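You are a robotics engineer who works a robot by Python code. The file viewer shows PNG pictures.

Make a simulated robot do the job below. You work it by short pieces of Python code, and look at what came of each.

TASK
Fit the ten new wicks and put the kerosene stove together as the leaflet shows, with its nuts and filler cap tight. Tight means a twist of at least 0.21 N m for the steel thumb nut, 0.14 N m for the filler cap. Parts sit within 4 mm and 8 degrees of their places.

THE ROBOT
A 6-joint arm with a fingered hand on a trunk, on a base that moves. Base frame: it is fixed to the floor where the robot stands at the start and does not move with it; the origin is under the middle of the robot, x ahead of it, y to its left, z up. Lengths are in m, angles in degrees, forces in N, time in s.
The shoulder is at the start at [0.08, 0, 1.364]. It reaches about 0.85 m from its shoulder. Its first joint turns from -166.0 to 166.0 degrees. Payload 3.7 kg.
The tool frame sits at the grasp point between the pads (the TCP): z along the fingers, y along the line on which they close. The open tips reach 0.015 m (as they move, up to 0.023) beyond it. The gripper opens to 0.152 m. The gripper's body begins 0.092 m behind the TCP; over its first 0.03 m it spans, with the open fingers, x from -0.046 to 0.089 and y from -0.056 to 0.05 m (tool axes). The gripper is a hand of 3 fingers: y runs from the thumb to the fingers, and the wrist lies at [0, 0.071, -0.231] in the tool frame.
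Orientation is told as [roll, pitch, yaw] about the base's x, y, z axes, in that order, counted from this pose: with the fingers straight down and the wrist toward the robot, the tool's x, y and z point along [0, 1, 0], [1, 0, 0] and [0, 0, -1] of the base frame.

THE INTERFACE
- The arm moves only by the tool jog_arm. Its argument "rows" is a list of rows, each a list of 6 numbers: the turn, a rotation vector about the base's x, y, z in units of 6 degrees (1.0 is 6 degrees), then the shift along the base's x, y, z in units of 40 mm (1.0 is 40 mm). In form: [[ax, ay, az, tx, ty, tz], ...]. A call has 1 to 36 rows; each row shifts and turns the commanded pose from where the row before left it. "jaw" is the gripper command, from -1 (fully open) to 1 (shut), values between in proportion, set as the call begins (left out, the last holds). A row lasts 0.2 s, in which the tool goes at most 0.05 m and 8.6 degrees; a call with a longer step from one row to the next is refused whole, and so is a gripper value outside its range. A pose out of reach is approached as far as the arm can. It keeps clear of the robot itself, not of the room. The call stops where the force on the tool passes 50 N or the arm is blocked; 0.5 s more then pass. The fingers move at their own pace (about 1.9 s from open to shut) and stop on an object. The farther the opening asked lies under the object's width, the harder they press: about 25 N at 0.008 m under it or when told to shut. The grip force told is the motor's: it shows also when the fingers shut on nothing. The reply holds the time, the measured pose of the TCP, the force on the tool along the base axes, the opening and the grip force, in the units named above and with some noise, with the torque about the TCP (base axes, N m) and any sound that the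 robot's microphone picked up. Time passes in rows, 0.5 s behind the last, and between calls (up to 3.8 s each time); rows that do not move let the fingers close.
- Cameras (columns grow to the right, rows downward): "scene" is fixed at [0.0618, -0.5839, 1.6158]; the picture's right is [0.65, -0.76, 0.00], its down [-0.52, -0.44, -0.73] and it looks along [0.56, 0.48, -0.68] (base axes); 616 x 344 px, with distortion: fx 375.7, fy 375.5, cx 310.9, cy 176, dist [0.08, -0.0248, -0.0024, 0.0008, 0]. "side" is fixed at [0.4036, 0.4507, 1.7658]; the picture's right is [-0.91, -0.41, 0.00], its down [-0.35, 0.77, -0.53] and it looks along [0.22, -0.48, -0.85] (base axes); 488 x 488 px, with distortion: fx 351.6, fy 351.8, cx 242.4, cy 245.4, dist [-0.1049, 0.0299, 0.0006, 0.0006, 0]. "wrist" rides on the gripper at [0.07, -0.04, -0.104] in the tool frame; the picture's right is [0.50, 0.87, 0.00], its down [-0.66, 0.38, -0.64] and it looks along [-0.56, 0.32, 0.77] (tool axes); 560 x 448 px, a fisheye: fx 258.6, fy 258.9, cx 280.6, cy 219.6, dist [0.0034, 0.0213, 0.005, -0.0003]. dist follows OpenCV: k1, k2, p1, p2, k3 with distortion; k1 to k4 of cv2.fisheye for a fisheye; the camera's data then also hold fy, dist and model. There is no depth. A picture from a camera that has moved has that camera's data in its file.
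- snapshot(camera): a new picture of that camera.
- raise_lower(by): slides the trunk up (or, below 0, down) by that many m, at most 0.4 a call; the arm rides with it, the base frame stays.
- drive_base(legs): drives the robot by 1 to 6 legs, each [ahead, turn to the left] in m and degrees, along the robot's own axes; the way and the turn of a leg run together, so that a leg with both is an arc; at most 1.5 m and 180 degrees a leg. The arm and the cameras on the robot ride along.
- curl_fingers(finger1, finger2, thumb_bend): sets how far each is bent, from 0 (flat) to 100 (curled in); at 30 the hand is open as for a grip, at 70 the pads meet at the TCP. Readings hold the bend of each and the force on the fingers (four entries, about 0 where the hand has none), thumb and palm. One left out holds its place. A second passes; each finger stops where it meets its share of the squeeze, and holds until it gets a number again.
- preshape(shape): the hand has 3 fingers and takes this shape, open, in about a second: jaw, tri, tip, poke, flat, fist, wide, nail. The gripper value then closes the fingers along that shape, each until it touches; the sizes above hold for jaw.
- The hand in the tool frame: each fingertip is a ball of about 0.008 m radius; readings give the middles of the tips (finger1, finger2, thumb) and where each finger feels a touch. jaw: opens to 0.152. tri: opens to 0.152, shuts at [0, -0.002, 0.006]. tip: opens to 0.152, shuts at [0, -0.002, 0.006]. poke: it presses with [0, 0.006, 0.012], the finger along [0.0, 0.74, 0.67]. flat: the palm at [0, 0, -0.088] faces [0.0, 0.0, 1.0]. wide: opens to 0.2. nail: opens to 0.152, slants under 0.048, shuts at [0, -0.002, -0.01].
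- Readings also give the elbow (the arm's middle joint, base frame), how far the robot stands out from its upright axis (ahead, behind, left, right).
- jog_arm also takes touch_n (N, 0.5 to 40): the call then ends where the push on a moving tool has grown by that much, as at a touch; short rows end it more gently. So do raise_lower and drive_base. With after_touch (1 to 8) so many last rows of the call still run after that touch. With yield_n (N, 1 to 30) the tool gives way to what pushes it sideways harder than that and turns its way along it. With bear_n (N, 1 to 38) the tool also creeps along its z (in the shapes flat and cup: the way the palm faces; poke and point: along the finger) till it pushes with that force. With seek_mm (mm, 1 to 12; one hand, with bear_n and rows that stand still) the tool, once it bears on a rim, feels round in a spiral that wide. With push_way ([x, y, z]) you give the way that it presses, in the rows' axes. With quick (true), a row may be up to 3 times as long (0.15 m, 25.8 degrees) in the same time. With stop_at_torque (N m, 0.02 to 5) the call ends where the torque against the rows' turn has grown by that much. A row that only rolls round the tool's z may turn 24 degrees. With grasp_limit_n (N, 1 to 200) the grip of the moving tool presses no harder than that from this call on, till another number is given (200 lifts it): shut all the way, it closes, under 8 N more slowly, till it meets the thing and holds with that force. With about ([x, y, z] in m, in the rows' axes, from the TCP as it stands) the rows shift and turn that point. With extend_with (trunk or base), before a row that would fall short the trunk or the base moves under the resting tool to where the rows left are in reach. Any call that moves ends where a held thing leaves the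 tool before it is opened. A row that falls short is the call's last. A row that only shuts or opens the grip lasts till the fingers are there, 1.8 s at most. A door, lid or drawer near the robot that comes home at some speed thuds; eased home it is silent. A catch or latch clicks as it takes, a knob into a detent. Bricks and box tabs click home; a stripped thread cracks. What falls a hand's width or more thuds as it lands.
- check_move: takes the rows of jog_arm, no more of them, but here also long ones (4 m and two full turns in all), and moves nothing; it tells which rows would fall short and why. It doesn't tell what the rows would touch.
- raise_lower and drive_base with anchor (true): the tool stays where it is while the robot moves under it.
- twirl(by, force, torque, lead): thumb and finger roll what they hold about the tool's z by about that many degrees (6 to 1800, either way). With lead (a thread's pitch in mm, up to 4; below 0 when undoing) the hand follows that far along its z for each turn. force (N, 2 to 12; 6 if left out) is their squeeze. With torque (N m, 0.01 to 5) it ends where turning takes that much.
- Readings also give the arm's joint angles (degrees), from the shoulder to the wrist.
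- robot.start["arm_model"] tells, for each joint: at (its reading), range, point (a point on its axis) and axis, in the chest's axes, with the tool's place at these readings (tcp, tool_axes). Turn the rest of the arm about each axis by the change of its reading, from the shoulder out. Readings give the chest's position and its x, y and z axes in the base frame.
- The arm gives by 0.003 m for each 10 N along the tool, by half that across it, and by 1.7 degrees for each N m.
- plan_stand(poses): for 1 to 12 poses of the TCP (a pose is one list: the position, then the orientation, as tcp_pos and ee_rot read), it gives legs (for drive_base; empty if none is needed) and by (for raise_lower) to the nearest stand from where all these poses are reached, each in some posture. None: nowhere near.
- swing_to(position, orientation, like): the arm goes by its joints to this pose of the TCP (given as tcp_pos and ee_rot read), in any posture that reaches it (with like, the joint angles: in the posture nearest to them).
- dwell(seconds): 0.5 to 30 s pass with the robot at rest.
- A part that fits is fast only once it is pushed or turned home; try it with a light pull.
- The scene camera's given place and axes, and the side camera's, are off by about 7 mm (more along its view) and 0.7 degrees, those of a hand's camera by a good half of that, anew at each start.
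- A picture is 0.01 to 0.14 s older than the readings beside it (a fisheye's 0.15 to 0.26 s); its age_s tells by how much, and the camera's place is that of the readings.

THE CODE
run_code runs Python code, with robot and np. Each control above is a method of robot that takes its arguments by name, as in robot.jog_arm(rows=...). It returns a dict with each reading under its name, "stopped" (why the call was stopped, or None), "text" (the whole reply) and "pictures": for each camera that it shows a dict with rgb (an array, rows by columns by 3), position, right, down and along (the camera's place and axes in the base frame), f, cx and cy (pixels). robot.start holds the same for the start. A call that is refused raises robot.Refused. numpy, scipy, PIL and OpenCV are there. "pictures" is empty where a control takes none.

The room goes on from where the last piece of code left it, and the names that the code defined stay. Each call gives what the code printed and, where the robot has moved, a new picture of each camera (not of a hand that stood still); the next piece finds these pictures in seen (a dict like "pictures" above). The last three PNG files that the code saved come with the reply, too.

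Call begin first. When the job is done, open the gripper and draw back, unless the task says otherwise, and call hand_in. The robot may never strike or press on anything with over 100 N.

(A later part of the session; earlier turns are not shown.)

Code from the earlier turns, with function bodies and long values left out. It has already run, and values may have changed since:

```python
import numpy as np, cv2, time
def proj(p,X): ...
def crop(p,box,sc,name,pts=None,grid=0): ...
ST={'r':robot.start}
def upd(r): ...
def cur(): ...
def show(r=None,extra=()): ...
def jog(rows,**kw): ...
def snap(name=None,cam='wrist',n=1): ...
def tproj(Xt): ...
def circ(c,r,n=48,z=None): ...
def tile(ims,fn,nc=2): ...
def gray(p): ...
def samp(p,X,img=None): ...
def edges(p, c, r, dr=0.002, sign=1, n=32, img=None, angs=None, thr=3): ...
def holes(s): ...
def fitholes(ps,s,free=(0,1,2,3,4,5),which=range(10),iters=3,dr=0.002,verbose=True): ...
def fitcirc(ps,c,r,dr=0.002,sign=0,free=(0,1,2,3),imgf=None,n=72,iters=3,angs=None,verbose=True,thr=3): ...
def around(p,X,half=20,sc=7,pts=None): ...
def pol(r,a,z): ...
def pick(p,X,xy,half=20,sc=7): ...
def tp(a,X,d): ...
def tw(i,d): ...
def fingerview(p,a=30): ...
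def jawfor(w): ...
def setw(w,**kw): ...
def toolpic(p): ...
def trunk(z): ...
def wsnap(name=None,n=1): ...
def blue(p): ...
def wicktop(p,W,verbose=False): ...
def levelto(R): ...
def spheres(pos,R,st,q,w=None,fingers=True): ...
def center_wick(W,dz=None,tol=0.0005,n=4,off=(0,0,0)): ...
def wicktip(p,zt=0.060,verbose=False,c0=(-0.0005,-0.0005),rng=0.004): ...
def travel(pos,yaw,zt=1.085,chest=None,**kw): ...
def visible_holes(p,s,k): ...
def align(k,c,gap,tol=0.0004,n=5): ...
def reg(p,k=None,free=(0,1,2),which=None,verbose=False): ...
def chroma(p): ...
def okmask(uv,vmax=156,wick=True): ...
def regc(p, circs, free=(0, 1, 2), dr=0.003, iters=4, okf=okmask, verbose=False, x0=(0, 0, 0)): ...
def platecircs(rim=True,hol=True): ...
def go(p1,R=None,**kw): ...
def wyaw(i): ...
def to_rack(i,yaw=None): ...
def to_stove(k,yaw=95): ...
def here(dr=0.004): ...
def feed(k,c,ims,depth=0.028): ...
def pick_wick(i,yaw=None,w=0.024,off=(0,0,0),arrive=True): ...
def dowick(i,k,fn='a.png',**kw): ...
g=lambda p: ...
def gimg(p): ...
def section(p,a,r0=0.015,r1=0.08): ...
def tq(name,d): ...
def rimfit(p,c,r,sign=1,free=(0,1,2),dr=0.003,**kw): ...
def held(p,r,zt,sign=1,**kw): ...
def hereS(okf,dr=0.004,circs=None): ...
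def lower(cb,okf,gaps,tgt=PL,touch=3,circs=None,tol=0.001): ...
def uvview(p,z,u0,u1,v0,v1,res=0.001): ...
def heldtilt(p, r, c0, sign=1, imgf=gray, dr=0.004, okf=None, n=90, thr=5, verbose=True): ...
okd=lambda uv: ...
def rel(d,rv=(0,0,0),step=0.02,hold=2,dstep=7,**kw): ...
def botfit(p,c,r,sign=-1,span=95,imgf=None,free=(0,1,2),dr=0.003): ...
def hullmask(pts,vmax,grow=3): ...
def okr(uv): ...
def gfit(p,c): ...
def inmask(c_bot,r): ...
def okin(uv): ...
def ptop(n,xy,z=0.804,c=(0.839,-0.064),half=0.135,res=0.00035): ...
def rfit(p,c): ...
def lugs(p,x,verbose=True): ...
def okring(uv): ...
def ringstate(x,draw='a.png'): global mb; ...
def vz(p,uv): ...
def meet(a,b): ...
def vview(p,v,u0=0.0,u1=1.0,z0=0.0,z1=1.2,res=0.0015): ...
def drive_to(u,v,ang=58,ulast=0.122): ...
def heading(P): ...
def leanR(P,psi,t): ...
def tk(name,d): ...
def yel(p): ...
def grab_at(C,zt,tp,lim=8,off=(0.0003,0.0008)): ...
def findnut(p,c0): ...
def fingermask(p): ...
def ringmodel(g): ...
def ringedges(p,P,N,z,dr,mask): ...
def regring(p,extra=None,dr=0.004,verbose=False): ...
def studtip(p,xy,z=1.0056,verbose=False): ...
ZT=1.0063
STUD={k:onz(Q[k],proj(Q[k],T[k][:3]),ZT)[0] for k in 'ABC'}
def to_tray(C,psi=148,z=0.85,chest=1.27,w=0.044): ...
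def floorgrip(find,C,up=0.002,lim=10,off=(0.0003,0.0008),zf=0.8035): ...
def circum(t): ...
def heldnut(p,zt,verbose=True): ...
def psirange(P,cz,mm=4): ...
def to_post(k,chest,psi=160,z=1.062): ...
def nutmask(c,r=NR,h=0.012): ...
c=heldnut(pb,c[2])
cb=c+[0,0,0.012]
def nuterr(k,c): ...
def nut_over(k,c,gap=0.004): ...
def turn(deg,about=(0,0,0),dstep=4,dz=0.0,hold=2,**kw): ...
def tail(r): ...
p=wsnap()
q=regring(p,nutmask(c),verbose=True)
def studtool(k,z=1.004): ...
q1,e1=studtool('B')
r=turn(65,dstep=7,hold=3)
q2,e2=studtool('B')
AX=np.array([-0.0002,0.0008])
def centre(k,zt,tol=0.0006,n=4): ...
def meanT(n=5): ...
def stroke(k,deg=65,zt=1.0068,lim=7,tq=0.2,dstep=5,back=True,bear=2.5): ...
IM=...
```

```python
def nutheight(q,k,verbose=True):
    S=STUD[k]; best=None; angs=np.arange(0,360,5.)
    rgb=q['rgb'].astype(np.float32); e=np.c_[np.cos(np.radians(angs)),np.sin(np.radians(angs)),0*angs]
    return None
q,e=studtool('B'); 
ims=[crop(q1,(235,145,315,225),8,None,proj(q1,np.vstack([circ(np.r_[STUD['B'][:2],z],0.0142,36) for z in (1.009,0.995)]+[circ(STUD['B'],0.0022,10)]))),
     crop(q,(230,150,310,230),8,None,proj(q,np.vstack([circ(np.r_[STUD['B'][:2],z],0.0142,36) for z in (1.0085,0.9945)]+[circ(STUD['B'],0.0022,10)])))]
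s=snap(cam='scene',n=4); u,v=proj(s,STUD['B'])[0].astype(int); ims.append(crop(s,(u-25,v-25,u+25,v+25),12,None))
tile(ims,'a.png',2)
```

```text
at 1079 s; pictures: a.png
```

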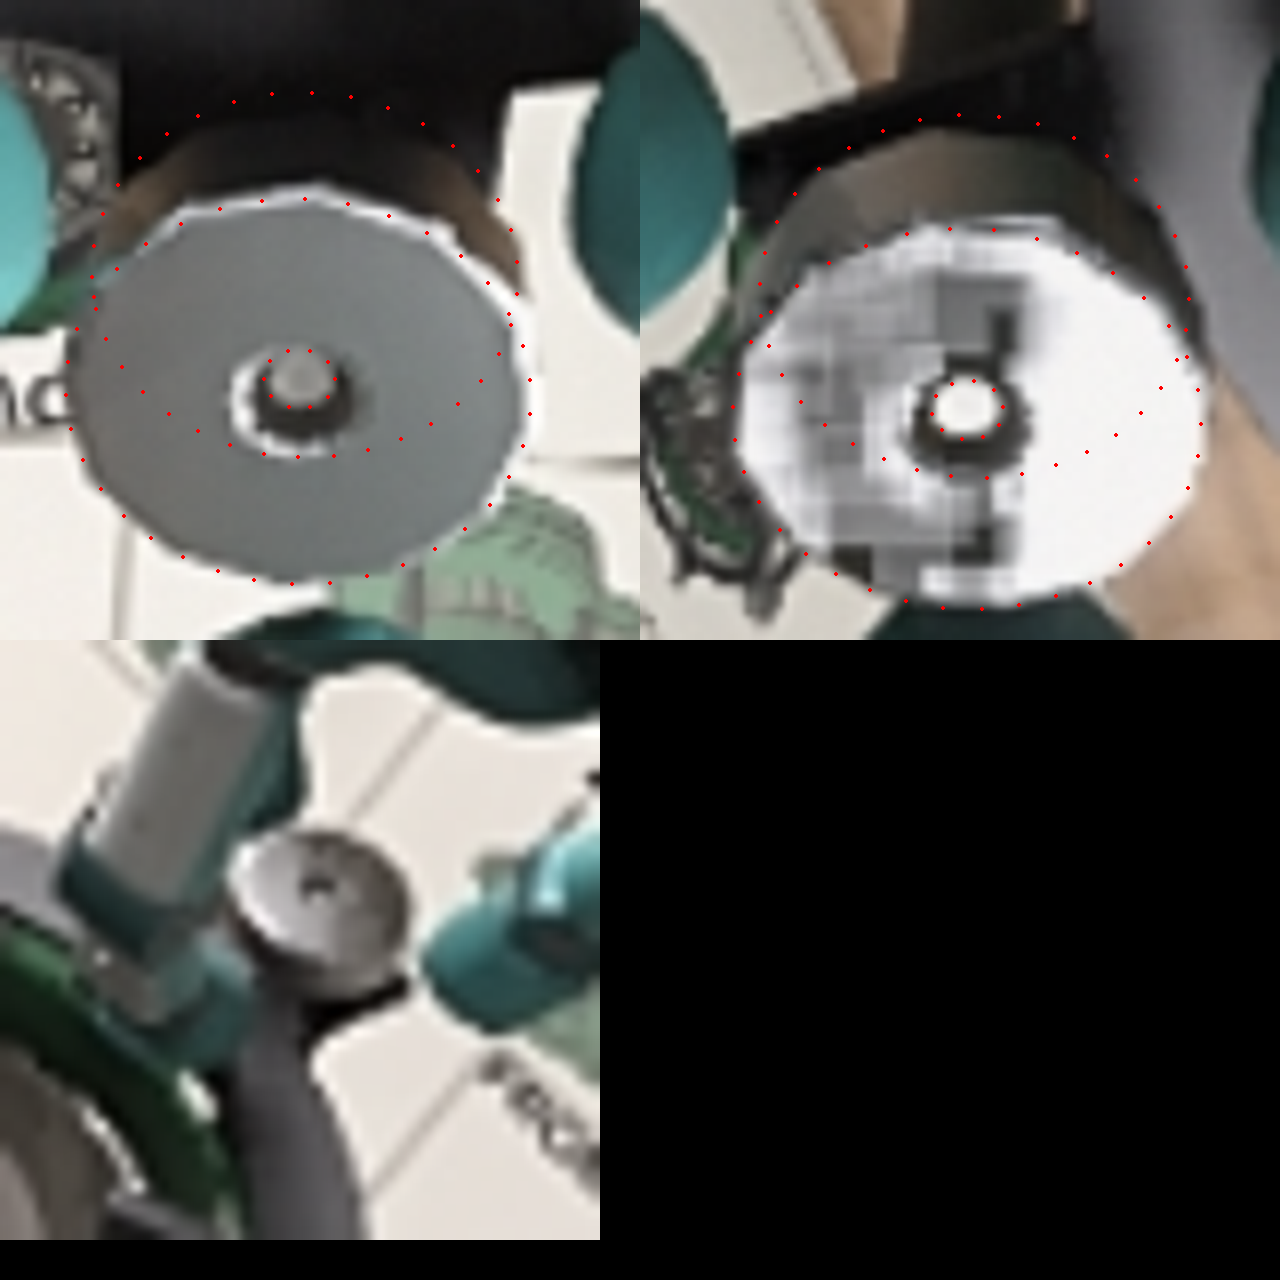

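```python
IM=[]
for i in range(6):
    ok,ims=stroke('B',deg=70,dstep=6); IM+=ims[1:]
    if not ok: break
tile(IM,'a.png',3)
```

```text
e [-0.7  1.   2.3] yaw 108->38 z 1.0054 F [0.23, -0.56, 2.13] T [-0.03, 0.01, 0.04] ff [4.6, 5.8, 0.1, 0.1, 5.4, 0.0] | None 
e [-0.5  0.5  2.2] yaw 107->37 z 1.0065 F [2.14, -2.14, 2.11] T [-0.02, -0.01, 0.03] ff [6.4, 8.4, 0.0, 0.0, 9.4, 0.0] | None 
e [-0.4  0.5  1.9] yaw 107->38 z 1.0052 F [1.07, 1.3, 2.48] T [-0.03, -0.04, 0.01] ff [7.1, 6.9, 0.1, 0.1, 4.7, 0.0] | None 
e [0.4 0.3 3.4] yaw 107->37 z 1.0065 F [1.65, -2.33, 2.46] T [-0.02, -0.02, 0.04] ff [6.7, 6.5, 0.0, 0.0, 8.5, 0.0] | None 
Traceback (most recent call last):
  File "code141", line 3, in <module>
    ok,ims=stroke('B',deg=70,dstep=6); IM+=ims[1:]
           ~~~~~~^^^^^^^^^^^^^^^^^^^^
  File "code139", line 14, in stroke
    q,e=centre(k,zt); jog([[0]*6],jaw=1,grasp_limit_n=lim); y0=ST['r']['ee_rot'][2]; pa=wsnap()
        ~~~~~~^^^^^^
  File "code139", line 4, in centre
    q,e=studtool(k); d=q['tR']@np.r_[e[:2]-AX,0]; dz=zt-q['tp'][2]
        ~~~~~~~~^^^
  File "code138", line 3, in studtool
    if q['nedge']<25 or q['med']>0.45 or np.linalg.norm(q['shift'])>0.005: raise RuntimeError('registration %s %s %s'%(q['nedge'],q['med'],q['shift']))
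                                                                           ^^^^^^^^^^^^^^^^^^^^^^^^^^^^^^^^^^^^^^^^^^^^^^^^^^^^^^^^^^^^^^^^^^^^^^^^^^^^
RuntimeError: registration 22 0.30626734024914415 [ 0.0062 -0.0023  0.0068]
at 1124 s; pictures: scene, wrist, side
```

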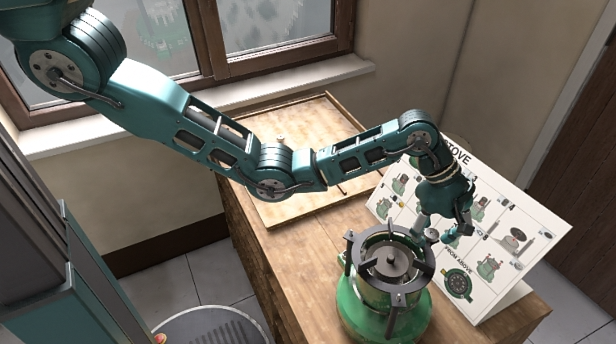

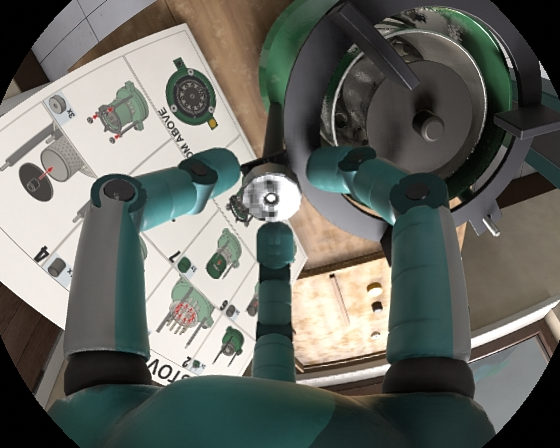

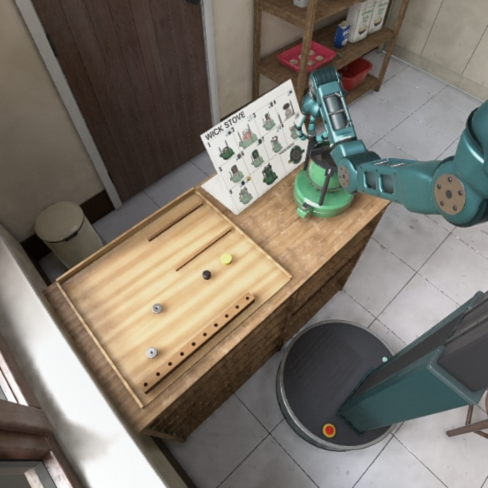

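```python
s0=robot.start['pictures']['scene']; s1=snap(cam='scene',n=4); d0=robot.start['pictures']['side']; d1=snap(cam='side',n=4)
def blend(a,b):
    a=a['rgb'].astype(float).mean(2); b=b['rgb'].astype(float).mean(2); b=b*a.mean()/b.mean(); return np.clip(np.stack([a,b,b],-1),0,255).astype(np.uint8)
bx=(320,210,460,344); bs=(280,120,380,230)
tile([crop(blend(s0,s1),bx,4.5,None),crop(blend(s,s1),bx,4.5,None),crop(blend(d0,d1),bs,5.5,None)],'a.png',2)
p=wsnap(n=2); q=regring(p,nutmask(np.array([0.001,0.0005,0.004]),0.016),dr=0.006,verbose=True); crop(p,(200,0,560,260),3,'b.png',q['edge'])
tile(IM,'c.png',4); show()
```

```text
ring shift [-1.28  2.64 -0.32] n 39 med 0.132
t 1123.8 tcp [0.5748, -0.4545, 1.007] [0.4, 0.0, 107.0] F [-0.1, 0.3, -0.6] T [0.03, -0.01, 0.01] w 0.0373 g 0.0 q [28.4, 42.2, 0.0, 74.6, -15.5, -79.7, -158.7] stop: None
at 1124 s; pictures: a.png, b.png, c.png
```

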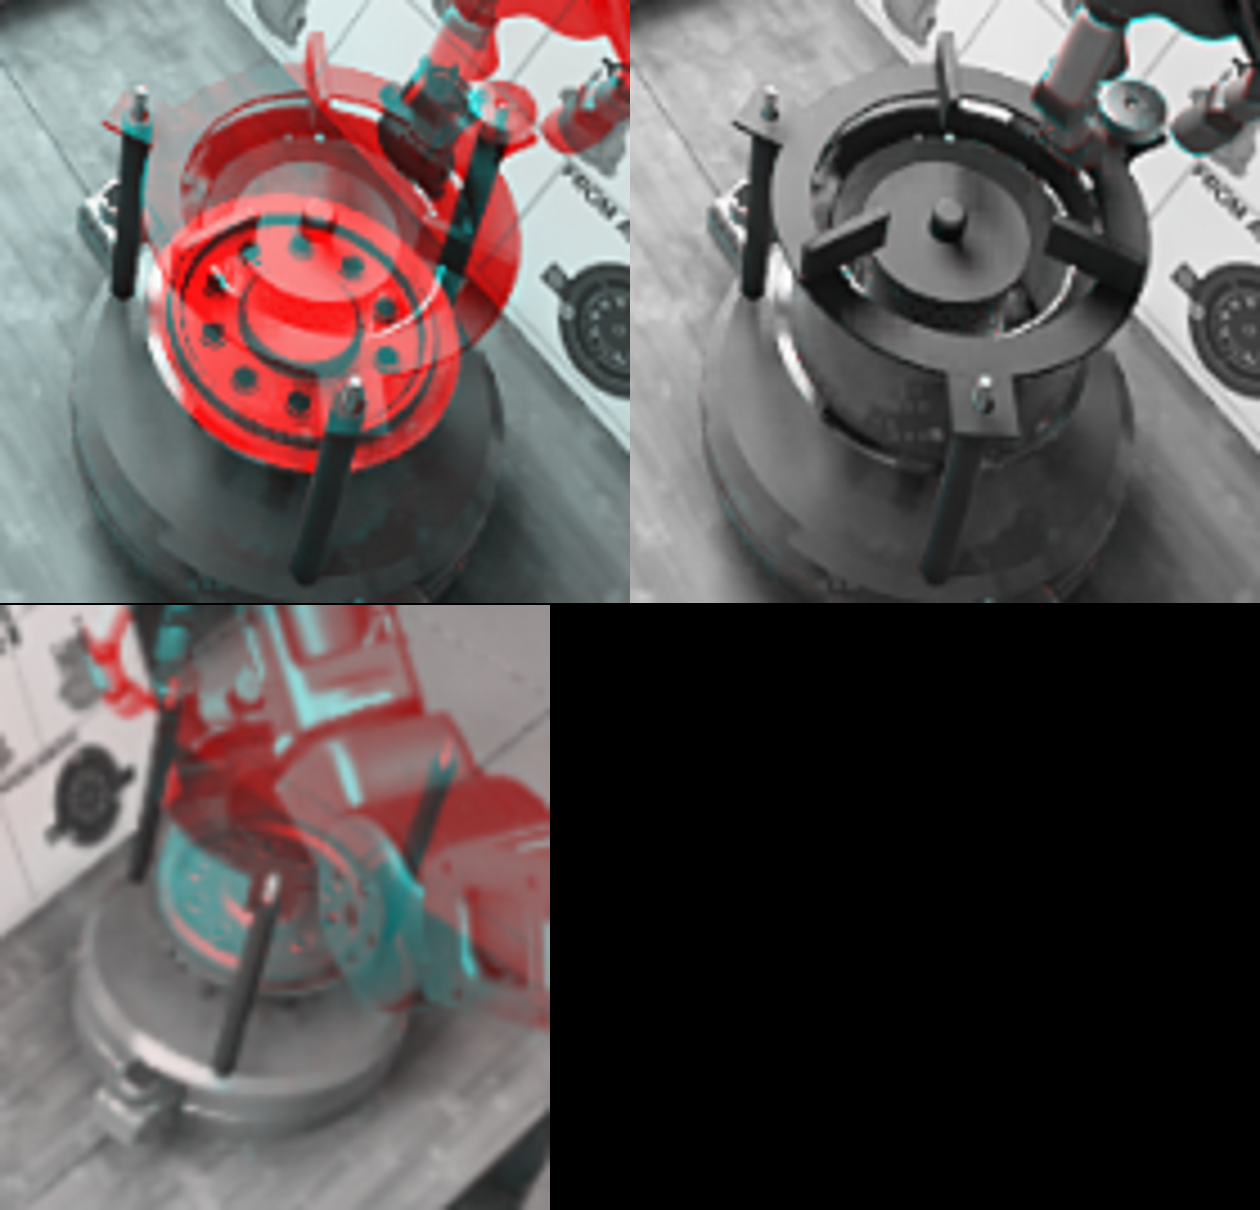

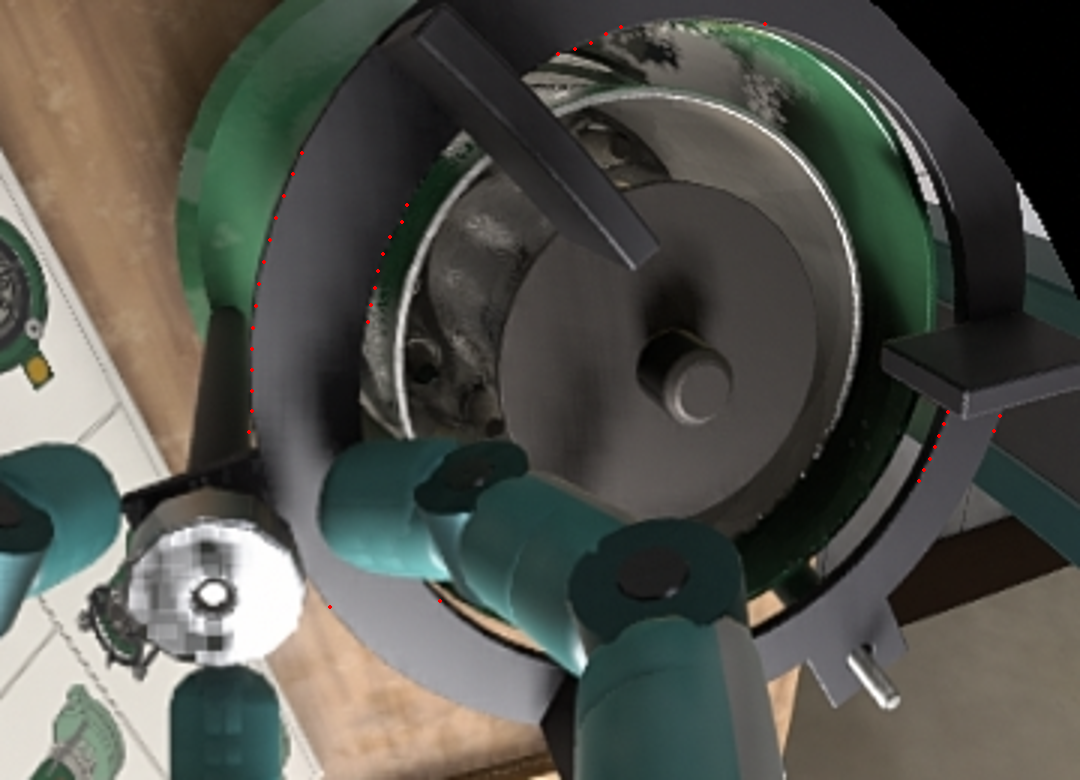

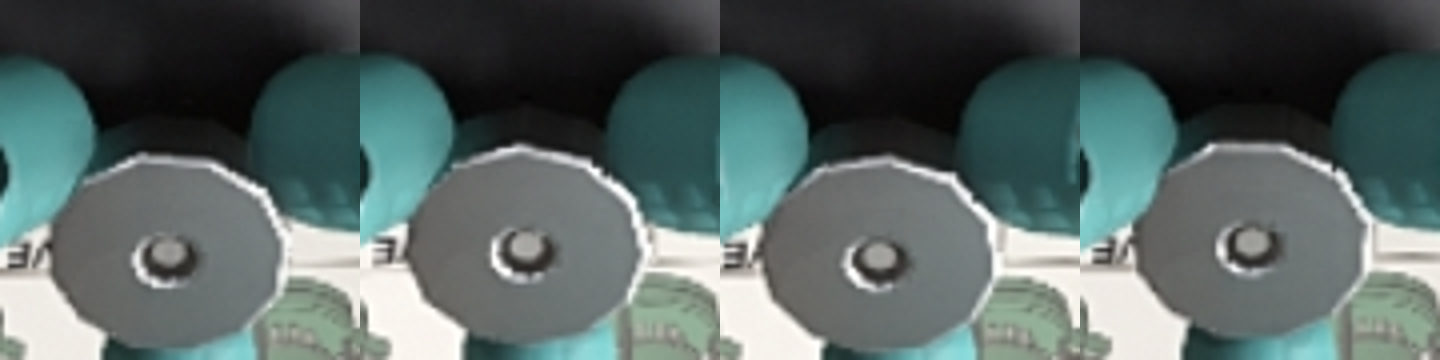

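```python
def tiptool(k,p=None,e0=None):
    # stud tip in the tool frame, height from the readings
    p=p or wsnap(); z=(p['tp'][2]+cur()[0][2])/2; zt=z-ZT; q=toolpic(p); g=gray(p)
    gx=np.arange(-0.0045,0.00451,0.00015); cs=np.array([[a,0.0008+b,zt] for a in gx for b in gx]); t=np.linspace(0,2*np.pi,16,endpoint=False); e=np.c_[np.cos(t),np.sin(t),0*t]
    I1=samp(q,cs[:,None]+e*0.0014); I2=samp(q,cs[:,None]+e*0.0029)
    sc=np.sort(I1-I2,axis=1)[:,2:12].mean(1); i=np.argmax(sc)
    return p,cs[i],z,sc[i]
def centre(k,zt,tol=0.0009,n=3):
    for it in range(n):
        p,e,z,sc=tiptool(k)
        if sc<15: print('  tip not seen',round(float(sc))); e=np.r_[AX,e[2]]
        d=p['tR']@np.r_[e[:2]-AX,0]; dz=zt-z
        if np.hypot(*d[:2])<tol and abs(dz)<0.0012: break
        rel([d[0]*.85,d[1]*.85,dz*.85],hold=3)
    return p,e
def stroke(k,deg=70,zt=1.0068,lim=7,tq=0.2,dstep=6,back=True,**kw):
    q,e=centre(k,zt); jog([[0]*6],jaw=1,grasp_limit_n=lim); y0=ST['r']['ee_rot'][2]; pa=wsnap()
    r=turn(-deg,dstep=dstep,stop_at_torque=tq,**kw); pb=wsnap(); y1=r['ee_rot'][2]
    print('e',(e*1000).round(1),'yaw %.0f->%.0f'%(y0,y1),'z',r['tcp_pos'][2],'F',r['mean force'],'T',r['torque'],'ff',r['finger forces'],'|',r['stopped'],tail(r))
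    ims=[crop(q,(230,140,320,230),4,None,tproj(circ(e,0.0022,8)))]+[crop(x,(230,140,320,230),4,None) for x in (pb,)]
    if r['stopped'] or r['torque'][2]>0.12: return False,ims
    if back: setw(0.038); turn(y0-y1,dstep=8,hold=3)
    return True,ims
IM=[]
for i in range(6):
    ok,ims=stroke('B'); IM+=ims
    if not ok: break
tile(IM,'a.png',4)
```

```text
e [-0.   0.   0.4] yaw 107->37 z 1.0069 F [2.22, 0.49, -0.03] T [-0.02, -0.03, 0.0] ff [5.1, 7.4, 0.0, 0.0, 5.0, 0.1] | None 
e [-0.8  1.1  2.2] yaw 107->37 z 1.0062 F [0.57, -2.6, -0.18] T [-0.01, 0.02, 0.02] ff [5.8, 6.0, 0.0, 0.0, 7.0, 0.0] | None 
e [-1.1  0.  -0.1] yaw 107->37 z 1.0076 F [1.1, -0.93, 0.05] T [-0.03, -0.02, 0.01] ff [4.4, 6.8, 0.1, 0.0, 5.3, 0.1] | None 
e [0.4 0.6 0.6] yaw 107->37 z 1.008 F [1.67, -0.2, -0.07] T [0.01, -0.03, 0.02] ff [5.7, 5.8, 0.1, 0.0, 6.2, 0.0] | None 
e [-0.5  1.2  0.9] yaw 106->37 z 1.007 F [-1.85, -0.81, -0.07] T [-0.04, 0.04, -0.01] ff [5.3, 6.3, 0.0, 0.0, 6.5, 0.0] | None 
e [0.3 0.2 0.6] yaw 106->36 z 1.0066 F [3.48, -1.58, -0.01] T [0.0, -0.07, 0.02] ff [5.9, 7.3, 0.0, 0.0, 7.5, 0.0] | None
at 1180 s; pictures: scene, wrist, side, a.png
```

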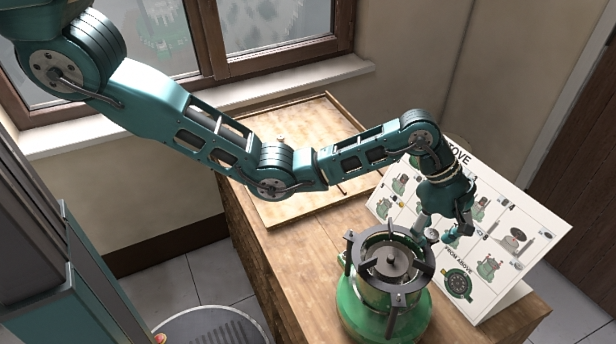

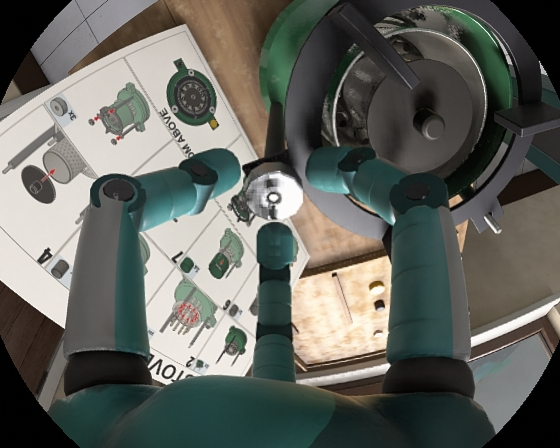

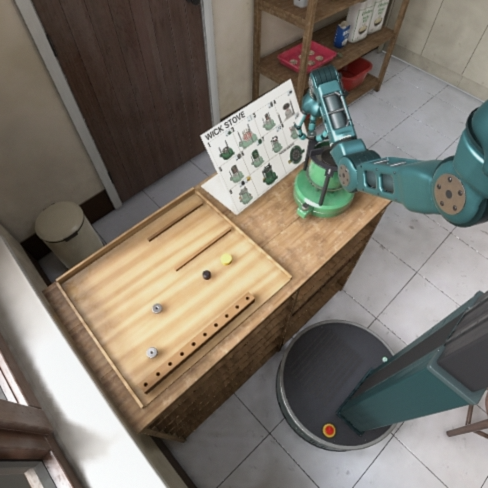

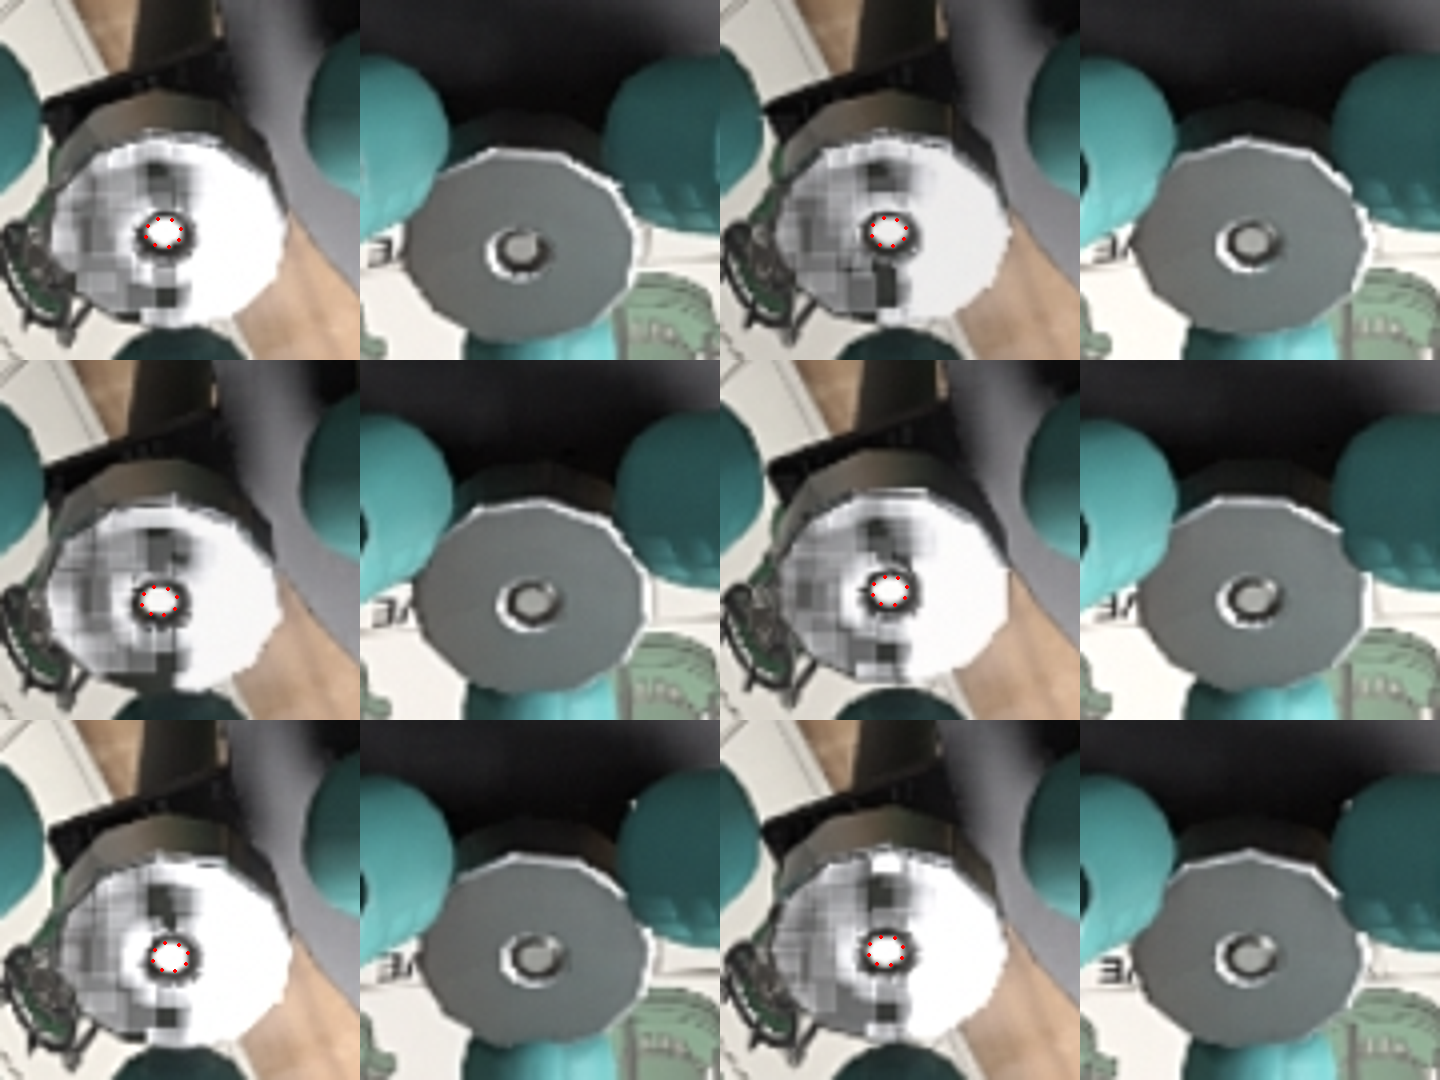

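```python
IM=[]
for i in range(8):
    ok,ims=stroke('B',zt=1.0063); IM+=ims[1:]
    if not ok: break
tile(IM,'a.png',4)
```

```text
e [0.3 0.3 0.7] yaw 106->36 z 1.0071 F [3.73, -0.08, -0.25] T [0.03, -0.05, 0.02] ff [4.7, 7.6, 0.0, 0.1, 4.4, 0.0] | None 
e [-0.6  0.5  0.1] yaw 106->36 z 1.0056 F [2.35, -0.57, 1.13] T [0.03, 0.01, 0.06] ff [5.9, 6.4, 0.1, 0.1, 6.4, 0.0] | None 
e [-0.9  1.2  0.9] yaw 106->37 z 1.0068 F [2.28, -0.37, 0.05] T [-0.03, -0.04, 0.03] ff [3.9, 6.5, 0.0, 0.0, 3.8, 0.1] | None 
e [-0.  -0.1  0.5] yaw 106->36 z 1.0059 F [-0.22, -1.69, -0.21] T [0.04, 0.01, 0.01] ff [5.0, 4.1, 0.0, 0.0, 5.8, 0.1] | None 
e [ 0.3  0.2 -0.6] yaw 106->36 z 1.0056 F [0.3, 1.74, 0.33] T [0.01, 0.02, 0.03] ff [4.9, 5.0, 0.0, 0.0, 3.4, 0.0] | None 
e [-0.5  0.8 -1. ] yaw 106->36 z 1.0052 F [1.64, 1.6, 0.51] T [0.06, -0.04, 0.0] ff [5.7, 6.9, 0.0, 0.1, 5.8, 0.0] | None 
e [-0.2  0.8 -0.3] yaw 106->36 z 1.0068 F [1.17, -1.74, 0.14] T [-0.01, -0.06, 0.03] ff [5.1, 7.8, 0.0, 0.0, 5.1, 0.0] | None 
e [-0.   0.8  0.5] yaw 106->36 z 1.0065 F [3.04, -0.31, -0.37] T [0.02, -0.01, 0.04] ff [5.5, 6.5, 0.1, 0.0, 6.2, 0.1] | None
at 1256 s; pictures: scene, wrist, side, a.png
```

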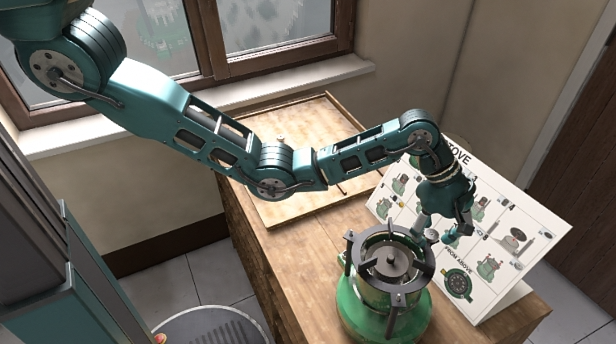

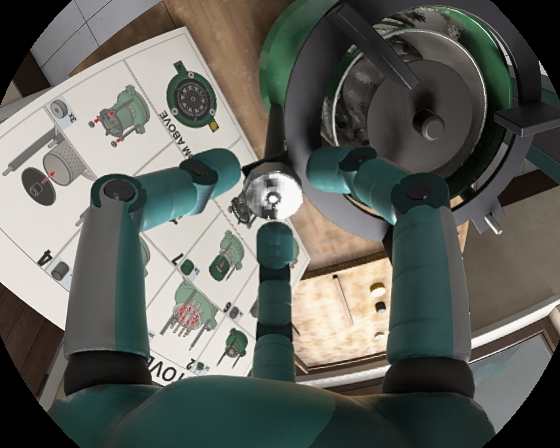

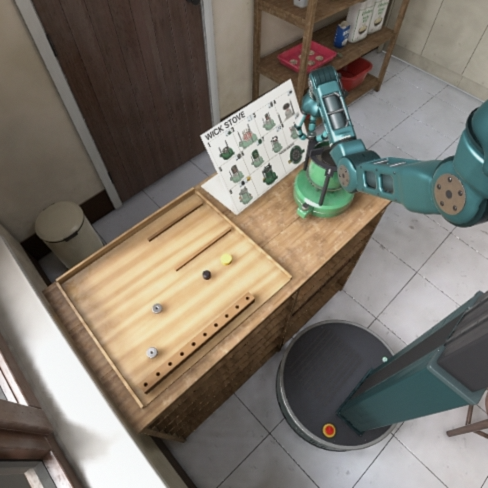

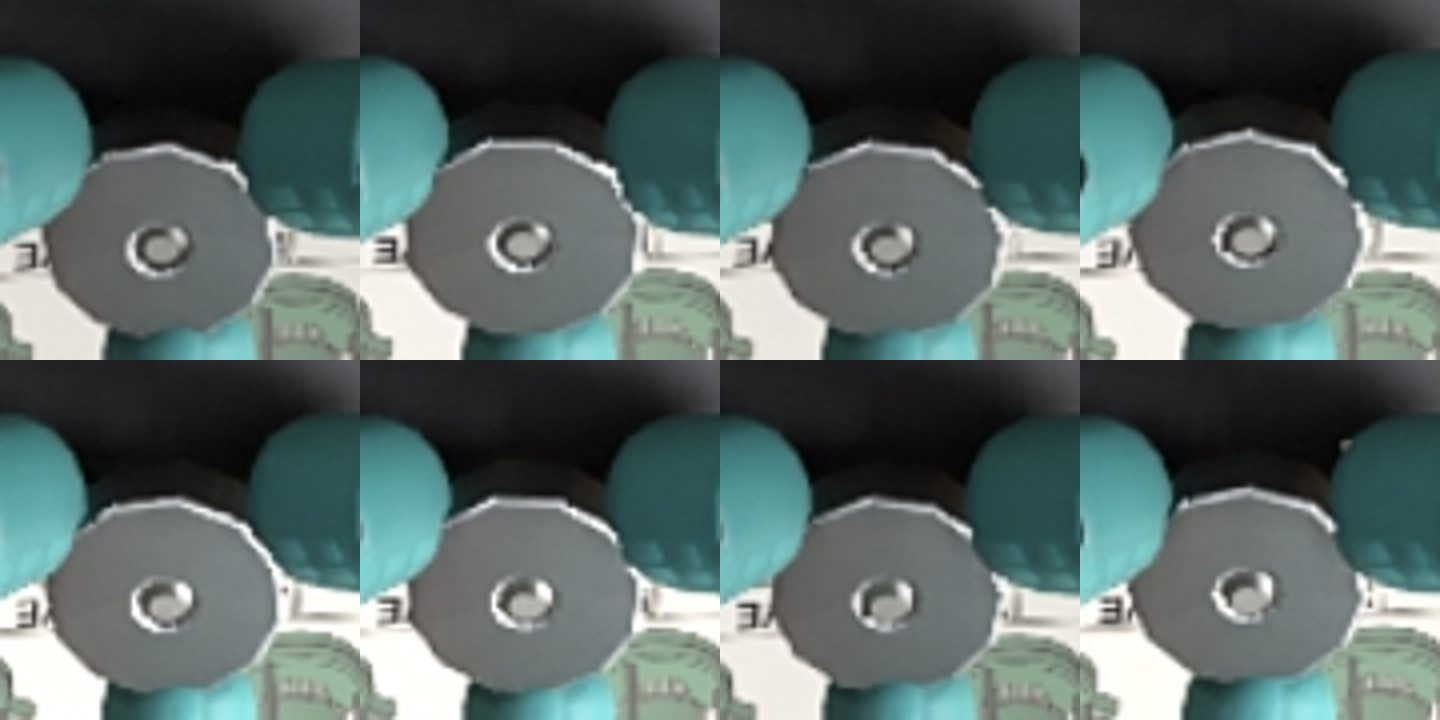

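```python
IM=[]
for i in range(8):
    ok,ims=stroke('B',zt=1.0063); IM+=ims[1:]
    if not ok: break
tile(IM,'a.png',4)
```

```text
e [-0.   1.2  0.7] yaw 106->36 z 1.0071 F [2.32, -2.63, 0.9] T [-0.06, -0.02, 0.16] ff [3.4, 7.4, 0.1, 0.0, 9.2, 0.1] | None
at 1263 s; pictures: scene, wrist, side, a.png
```

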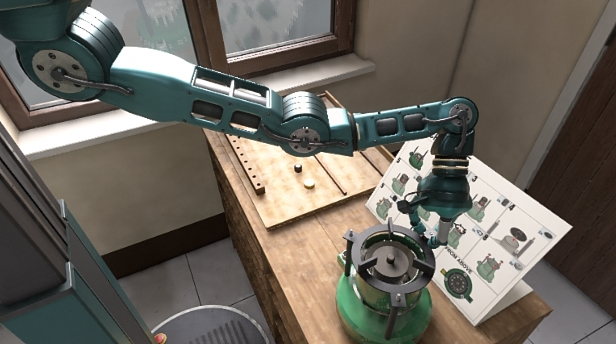

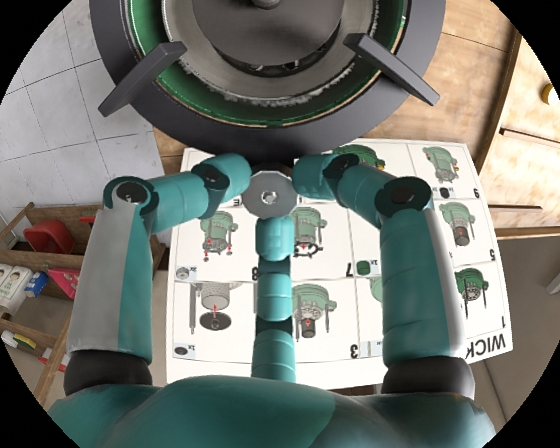

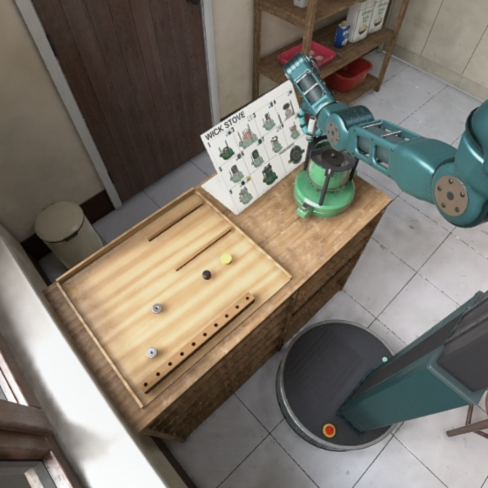

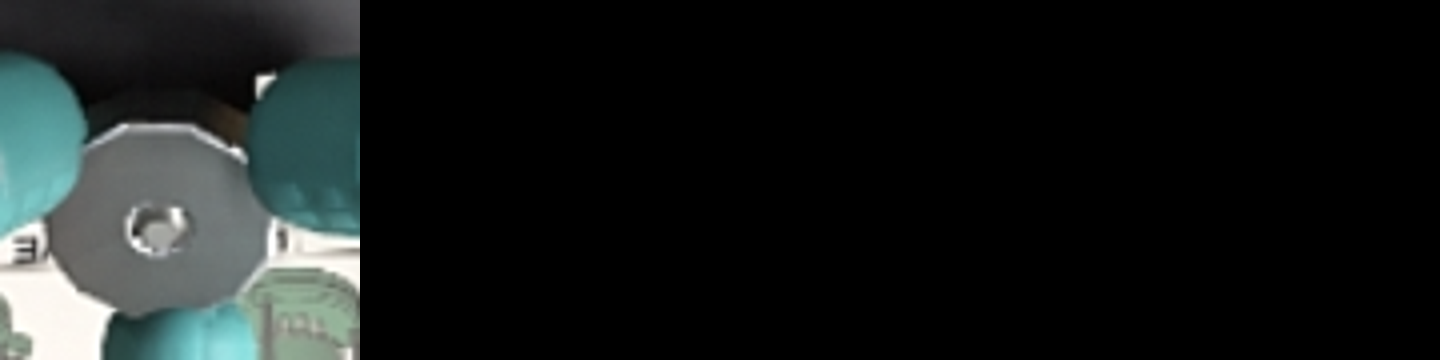

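```python
print(meanT(3))
setw(0.038); turn(55,dstep=8,hold=3); F0,T0=meanT(4); print('zero',F0,T0)
q,e=centre('B',1.0060); jog([[0]*6],jaw=1,grasp_limit_n=16); r=upd(robot.dwell(seconds=1.0)); print(e*1000,r['finger forces'],meanT(2))
IM=[crop(wsnap(),(230,140,320,230),4,None)]
for i in range(8):
    r=turn(-3,dstep=1,hold=2,stop_at_torque=0.3); F,T=meanT(2); print(r['ee_rot'][2],F.round(1),T.round(3),ST['r']['finger forces'],r['stopped'],tail(r)); IM.append(crop(wsnap(),(230,140,320,230),4,None))
    if T[2]-T0[2]>0.27: break
tile(IM,'a.png',4)
```

```text
(array([ 2.2633, -2.4267,  0.7467]), array([-0.0433,  0.0067,  0.18  ]))
zero [ 0.11   0.035 -0.175] [ 0.     0.    -0.005]
[-0.3     0.65   -0.2862] [10.5, 8.8, 0.0, 0.0, 11.4, 0.1] (array([-0.78,  0.99, -0.03]), array([-0.01 ,  0.025, -0.035]))
88.5 [-0.5  0.8  0. ] [0.01  0.    0.095] [14.1, 13.2, 0.0, 0.0, 16.4, 0.1] None 
85.4 [ 1.9  1.6 -0.2] [ 0.015 -0.045  0.18 ] [14.4, 14.4, 0.0, 0.0, 17.6, 0.0] None 
82.4 [-0.1  0.3  0.3] [-0.015  0.     0.185] [14.2, 14.1, 0.0, 0.0, 18.0, 0.1] None 
79.5 [1.7 1.9 0.5] [-0.015 -0.035  0.235] [13.9, 14.5, 0.0, 0.1, 17.0, 0.1] None 
76.4 [ 1.5 -1.4  0.9] [-0.055 -0.015  0.215] [12.7, 14.2, 0.0, 0.0, 18.3, 0.0] None 
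73.4 [1.6 1.7 0.5] [-0.01 -0.04  0.25] [12.9, 14.8, 0.0, 0.0, 16.6, 0.0] None 
70.7 [1.6 1.9 0.3] [ 0.01  -0.035  0.26 ] [13.0, 14.7, 0.0, 0.0, 16.3, 0.0] None 
67.3 [ 1.8  2.4 -0.2] [-0.025 -0.04   0.235] [13.0, 14.8, 0.0, 0.1, 16.5, 0.1] None
at 1295 s; pictures: scene, wrist, side, a.png
```

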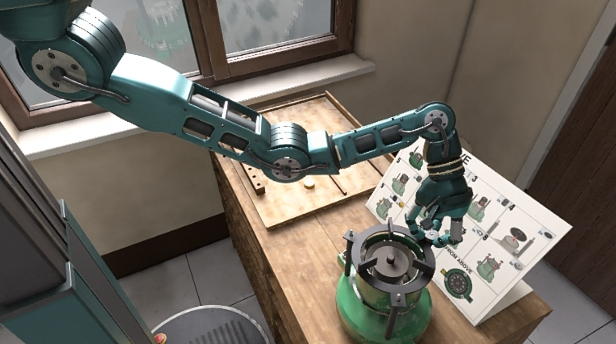

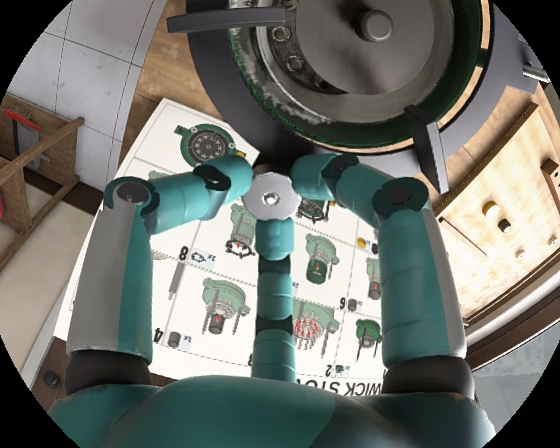

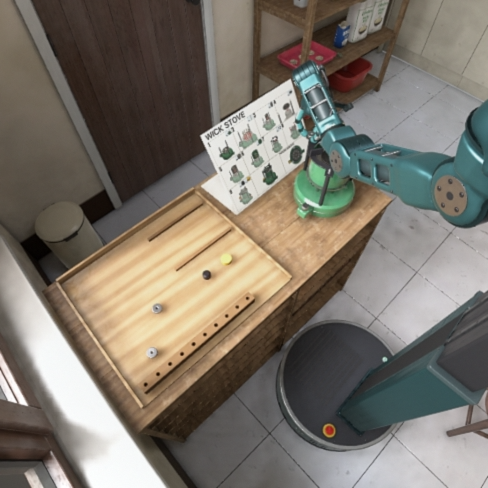

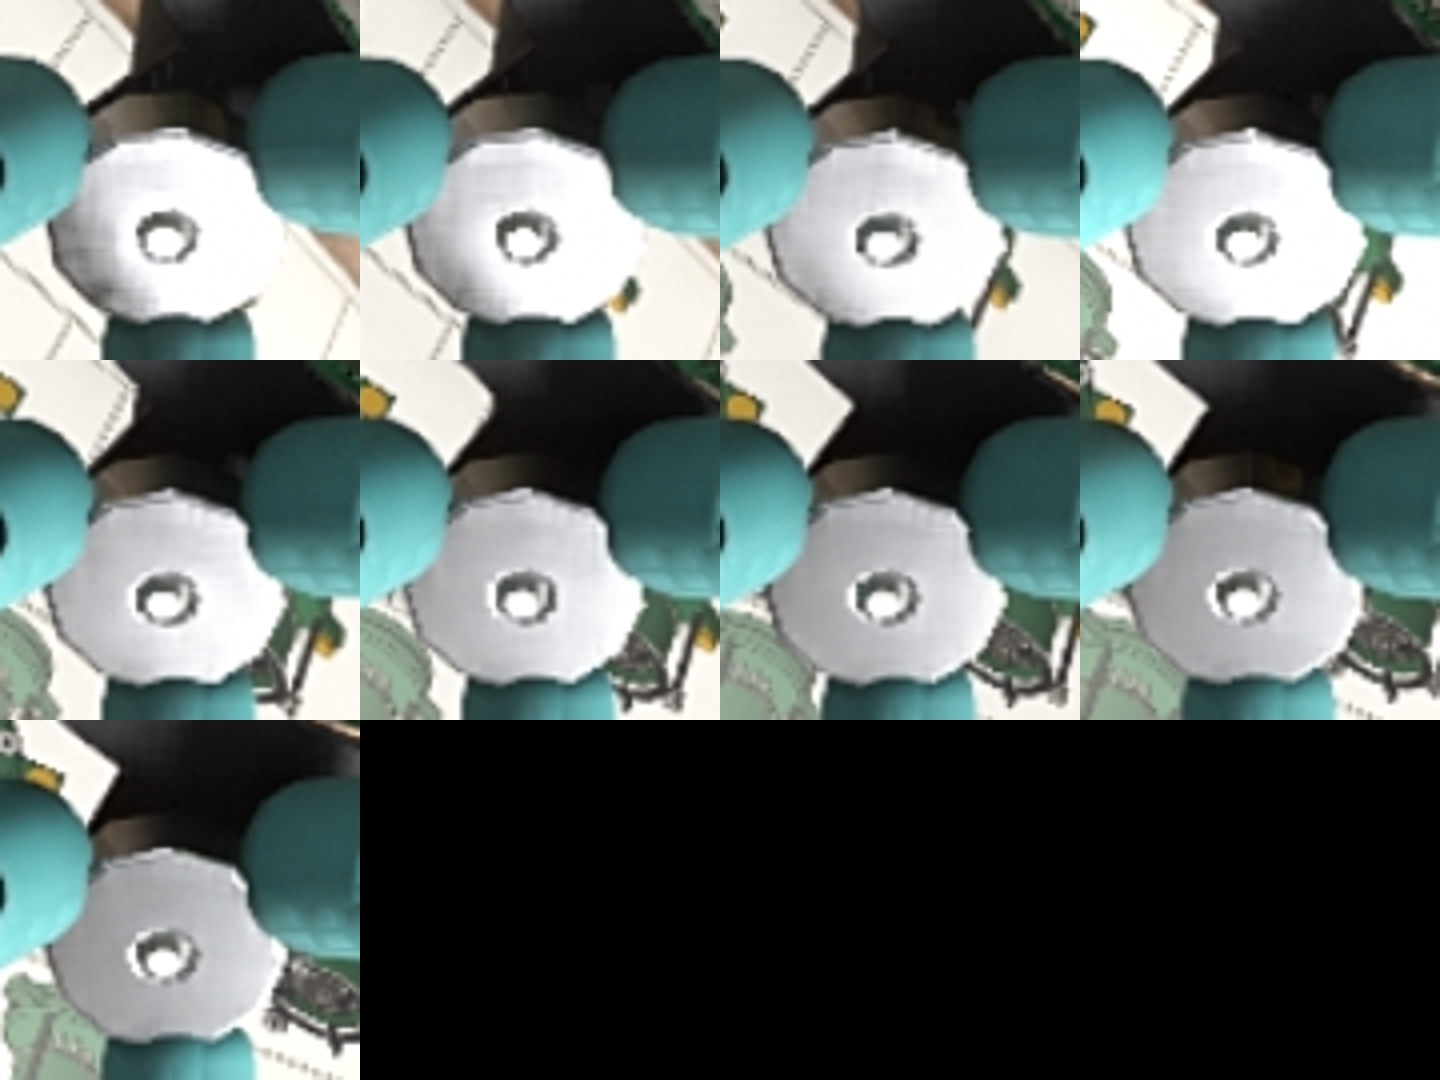

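```python
IM=[]
for i in range(6):
    r=turn(-4,dstep=1,hold=2,stop_at_torque=0.2); F,T=meanT(4); print(r['ee_rot'][2],F.round(1),T.round(3),ST['r']['finger forces'],r['stopped'],tail(r)); IM.append(crop(wsnap(),(230,140,320,230),4,None))
    if T[2]-T0[2]>0.295: break
tile(IM,'a.png',4)
s2=snap(cam='scene',n=4); crop(blend(s1,s2),bx,6,'b.png')
```

```text
63.5 [ 1.7  2.  -0.3] [ 0.015 -0.015  0.255] [12.5, 14.9, 0.0, 0.0, 16.0, 0.0] None 
59.8 [ 1.7 -0.7 -0. ] [-0.032 -0.04   0.26 ] [12.1, 14.8, 0.0, 0.0, 17.0, 0.0] None 
55.7 [ 2.5  0.5 -0.2] [-0.015 -0.023  0.293] [12.2, 15.3, 0.1, 0.1, 17.2, 0.0] None
at 1306 s; pictures: scene, wrist, side, a.png, b.png
```

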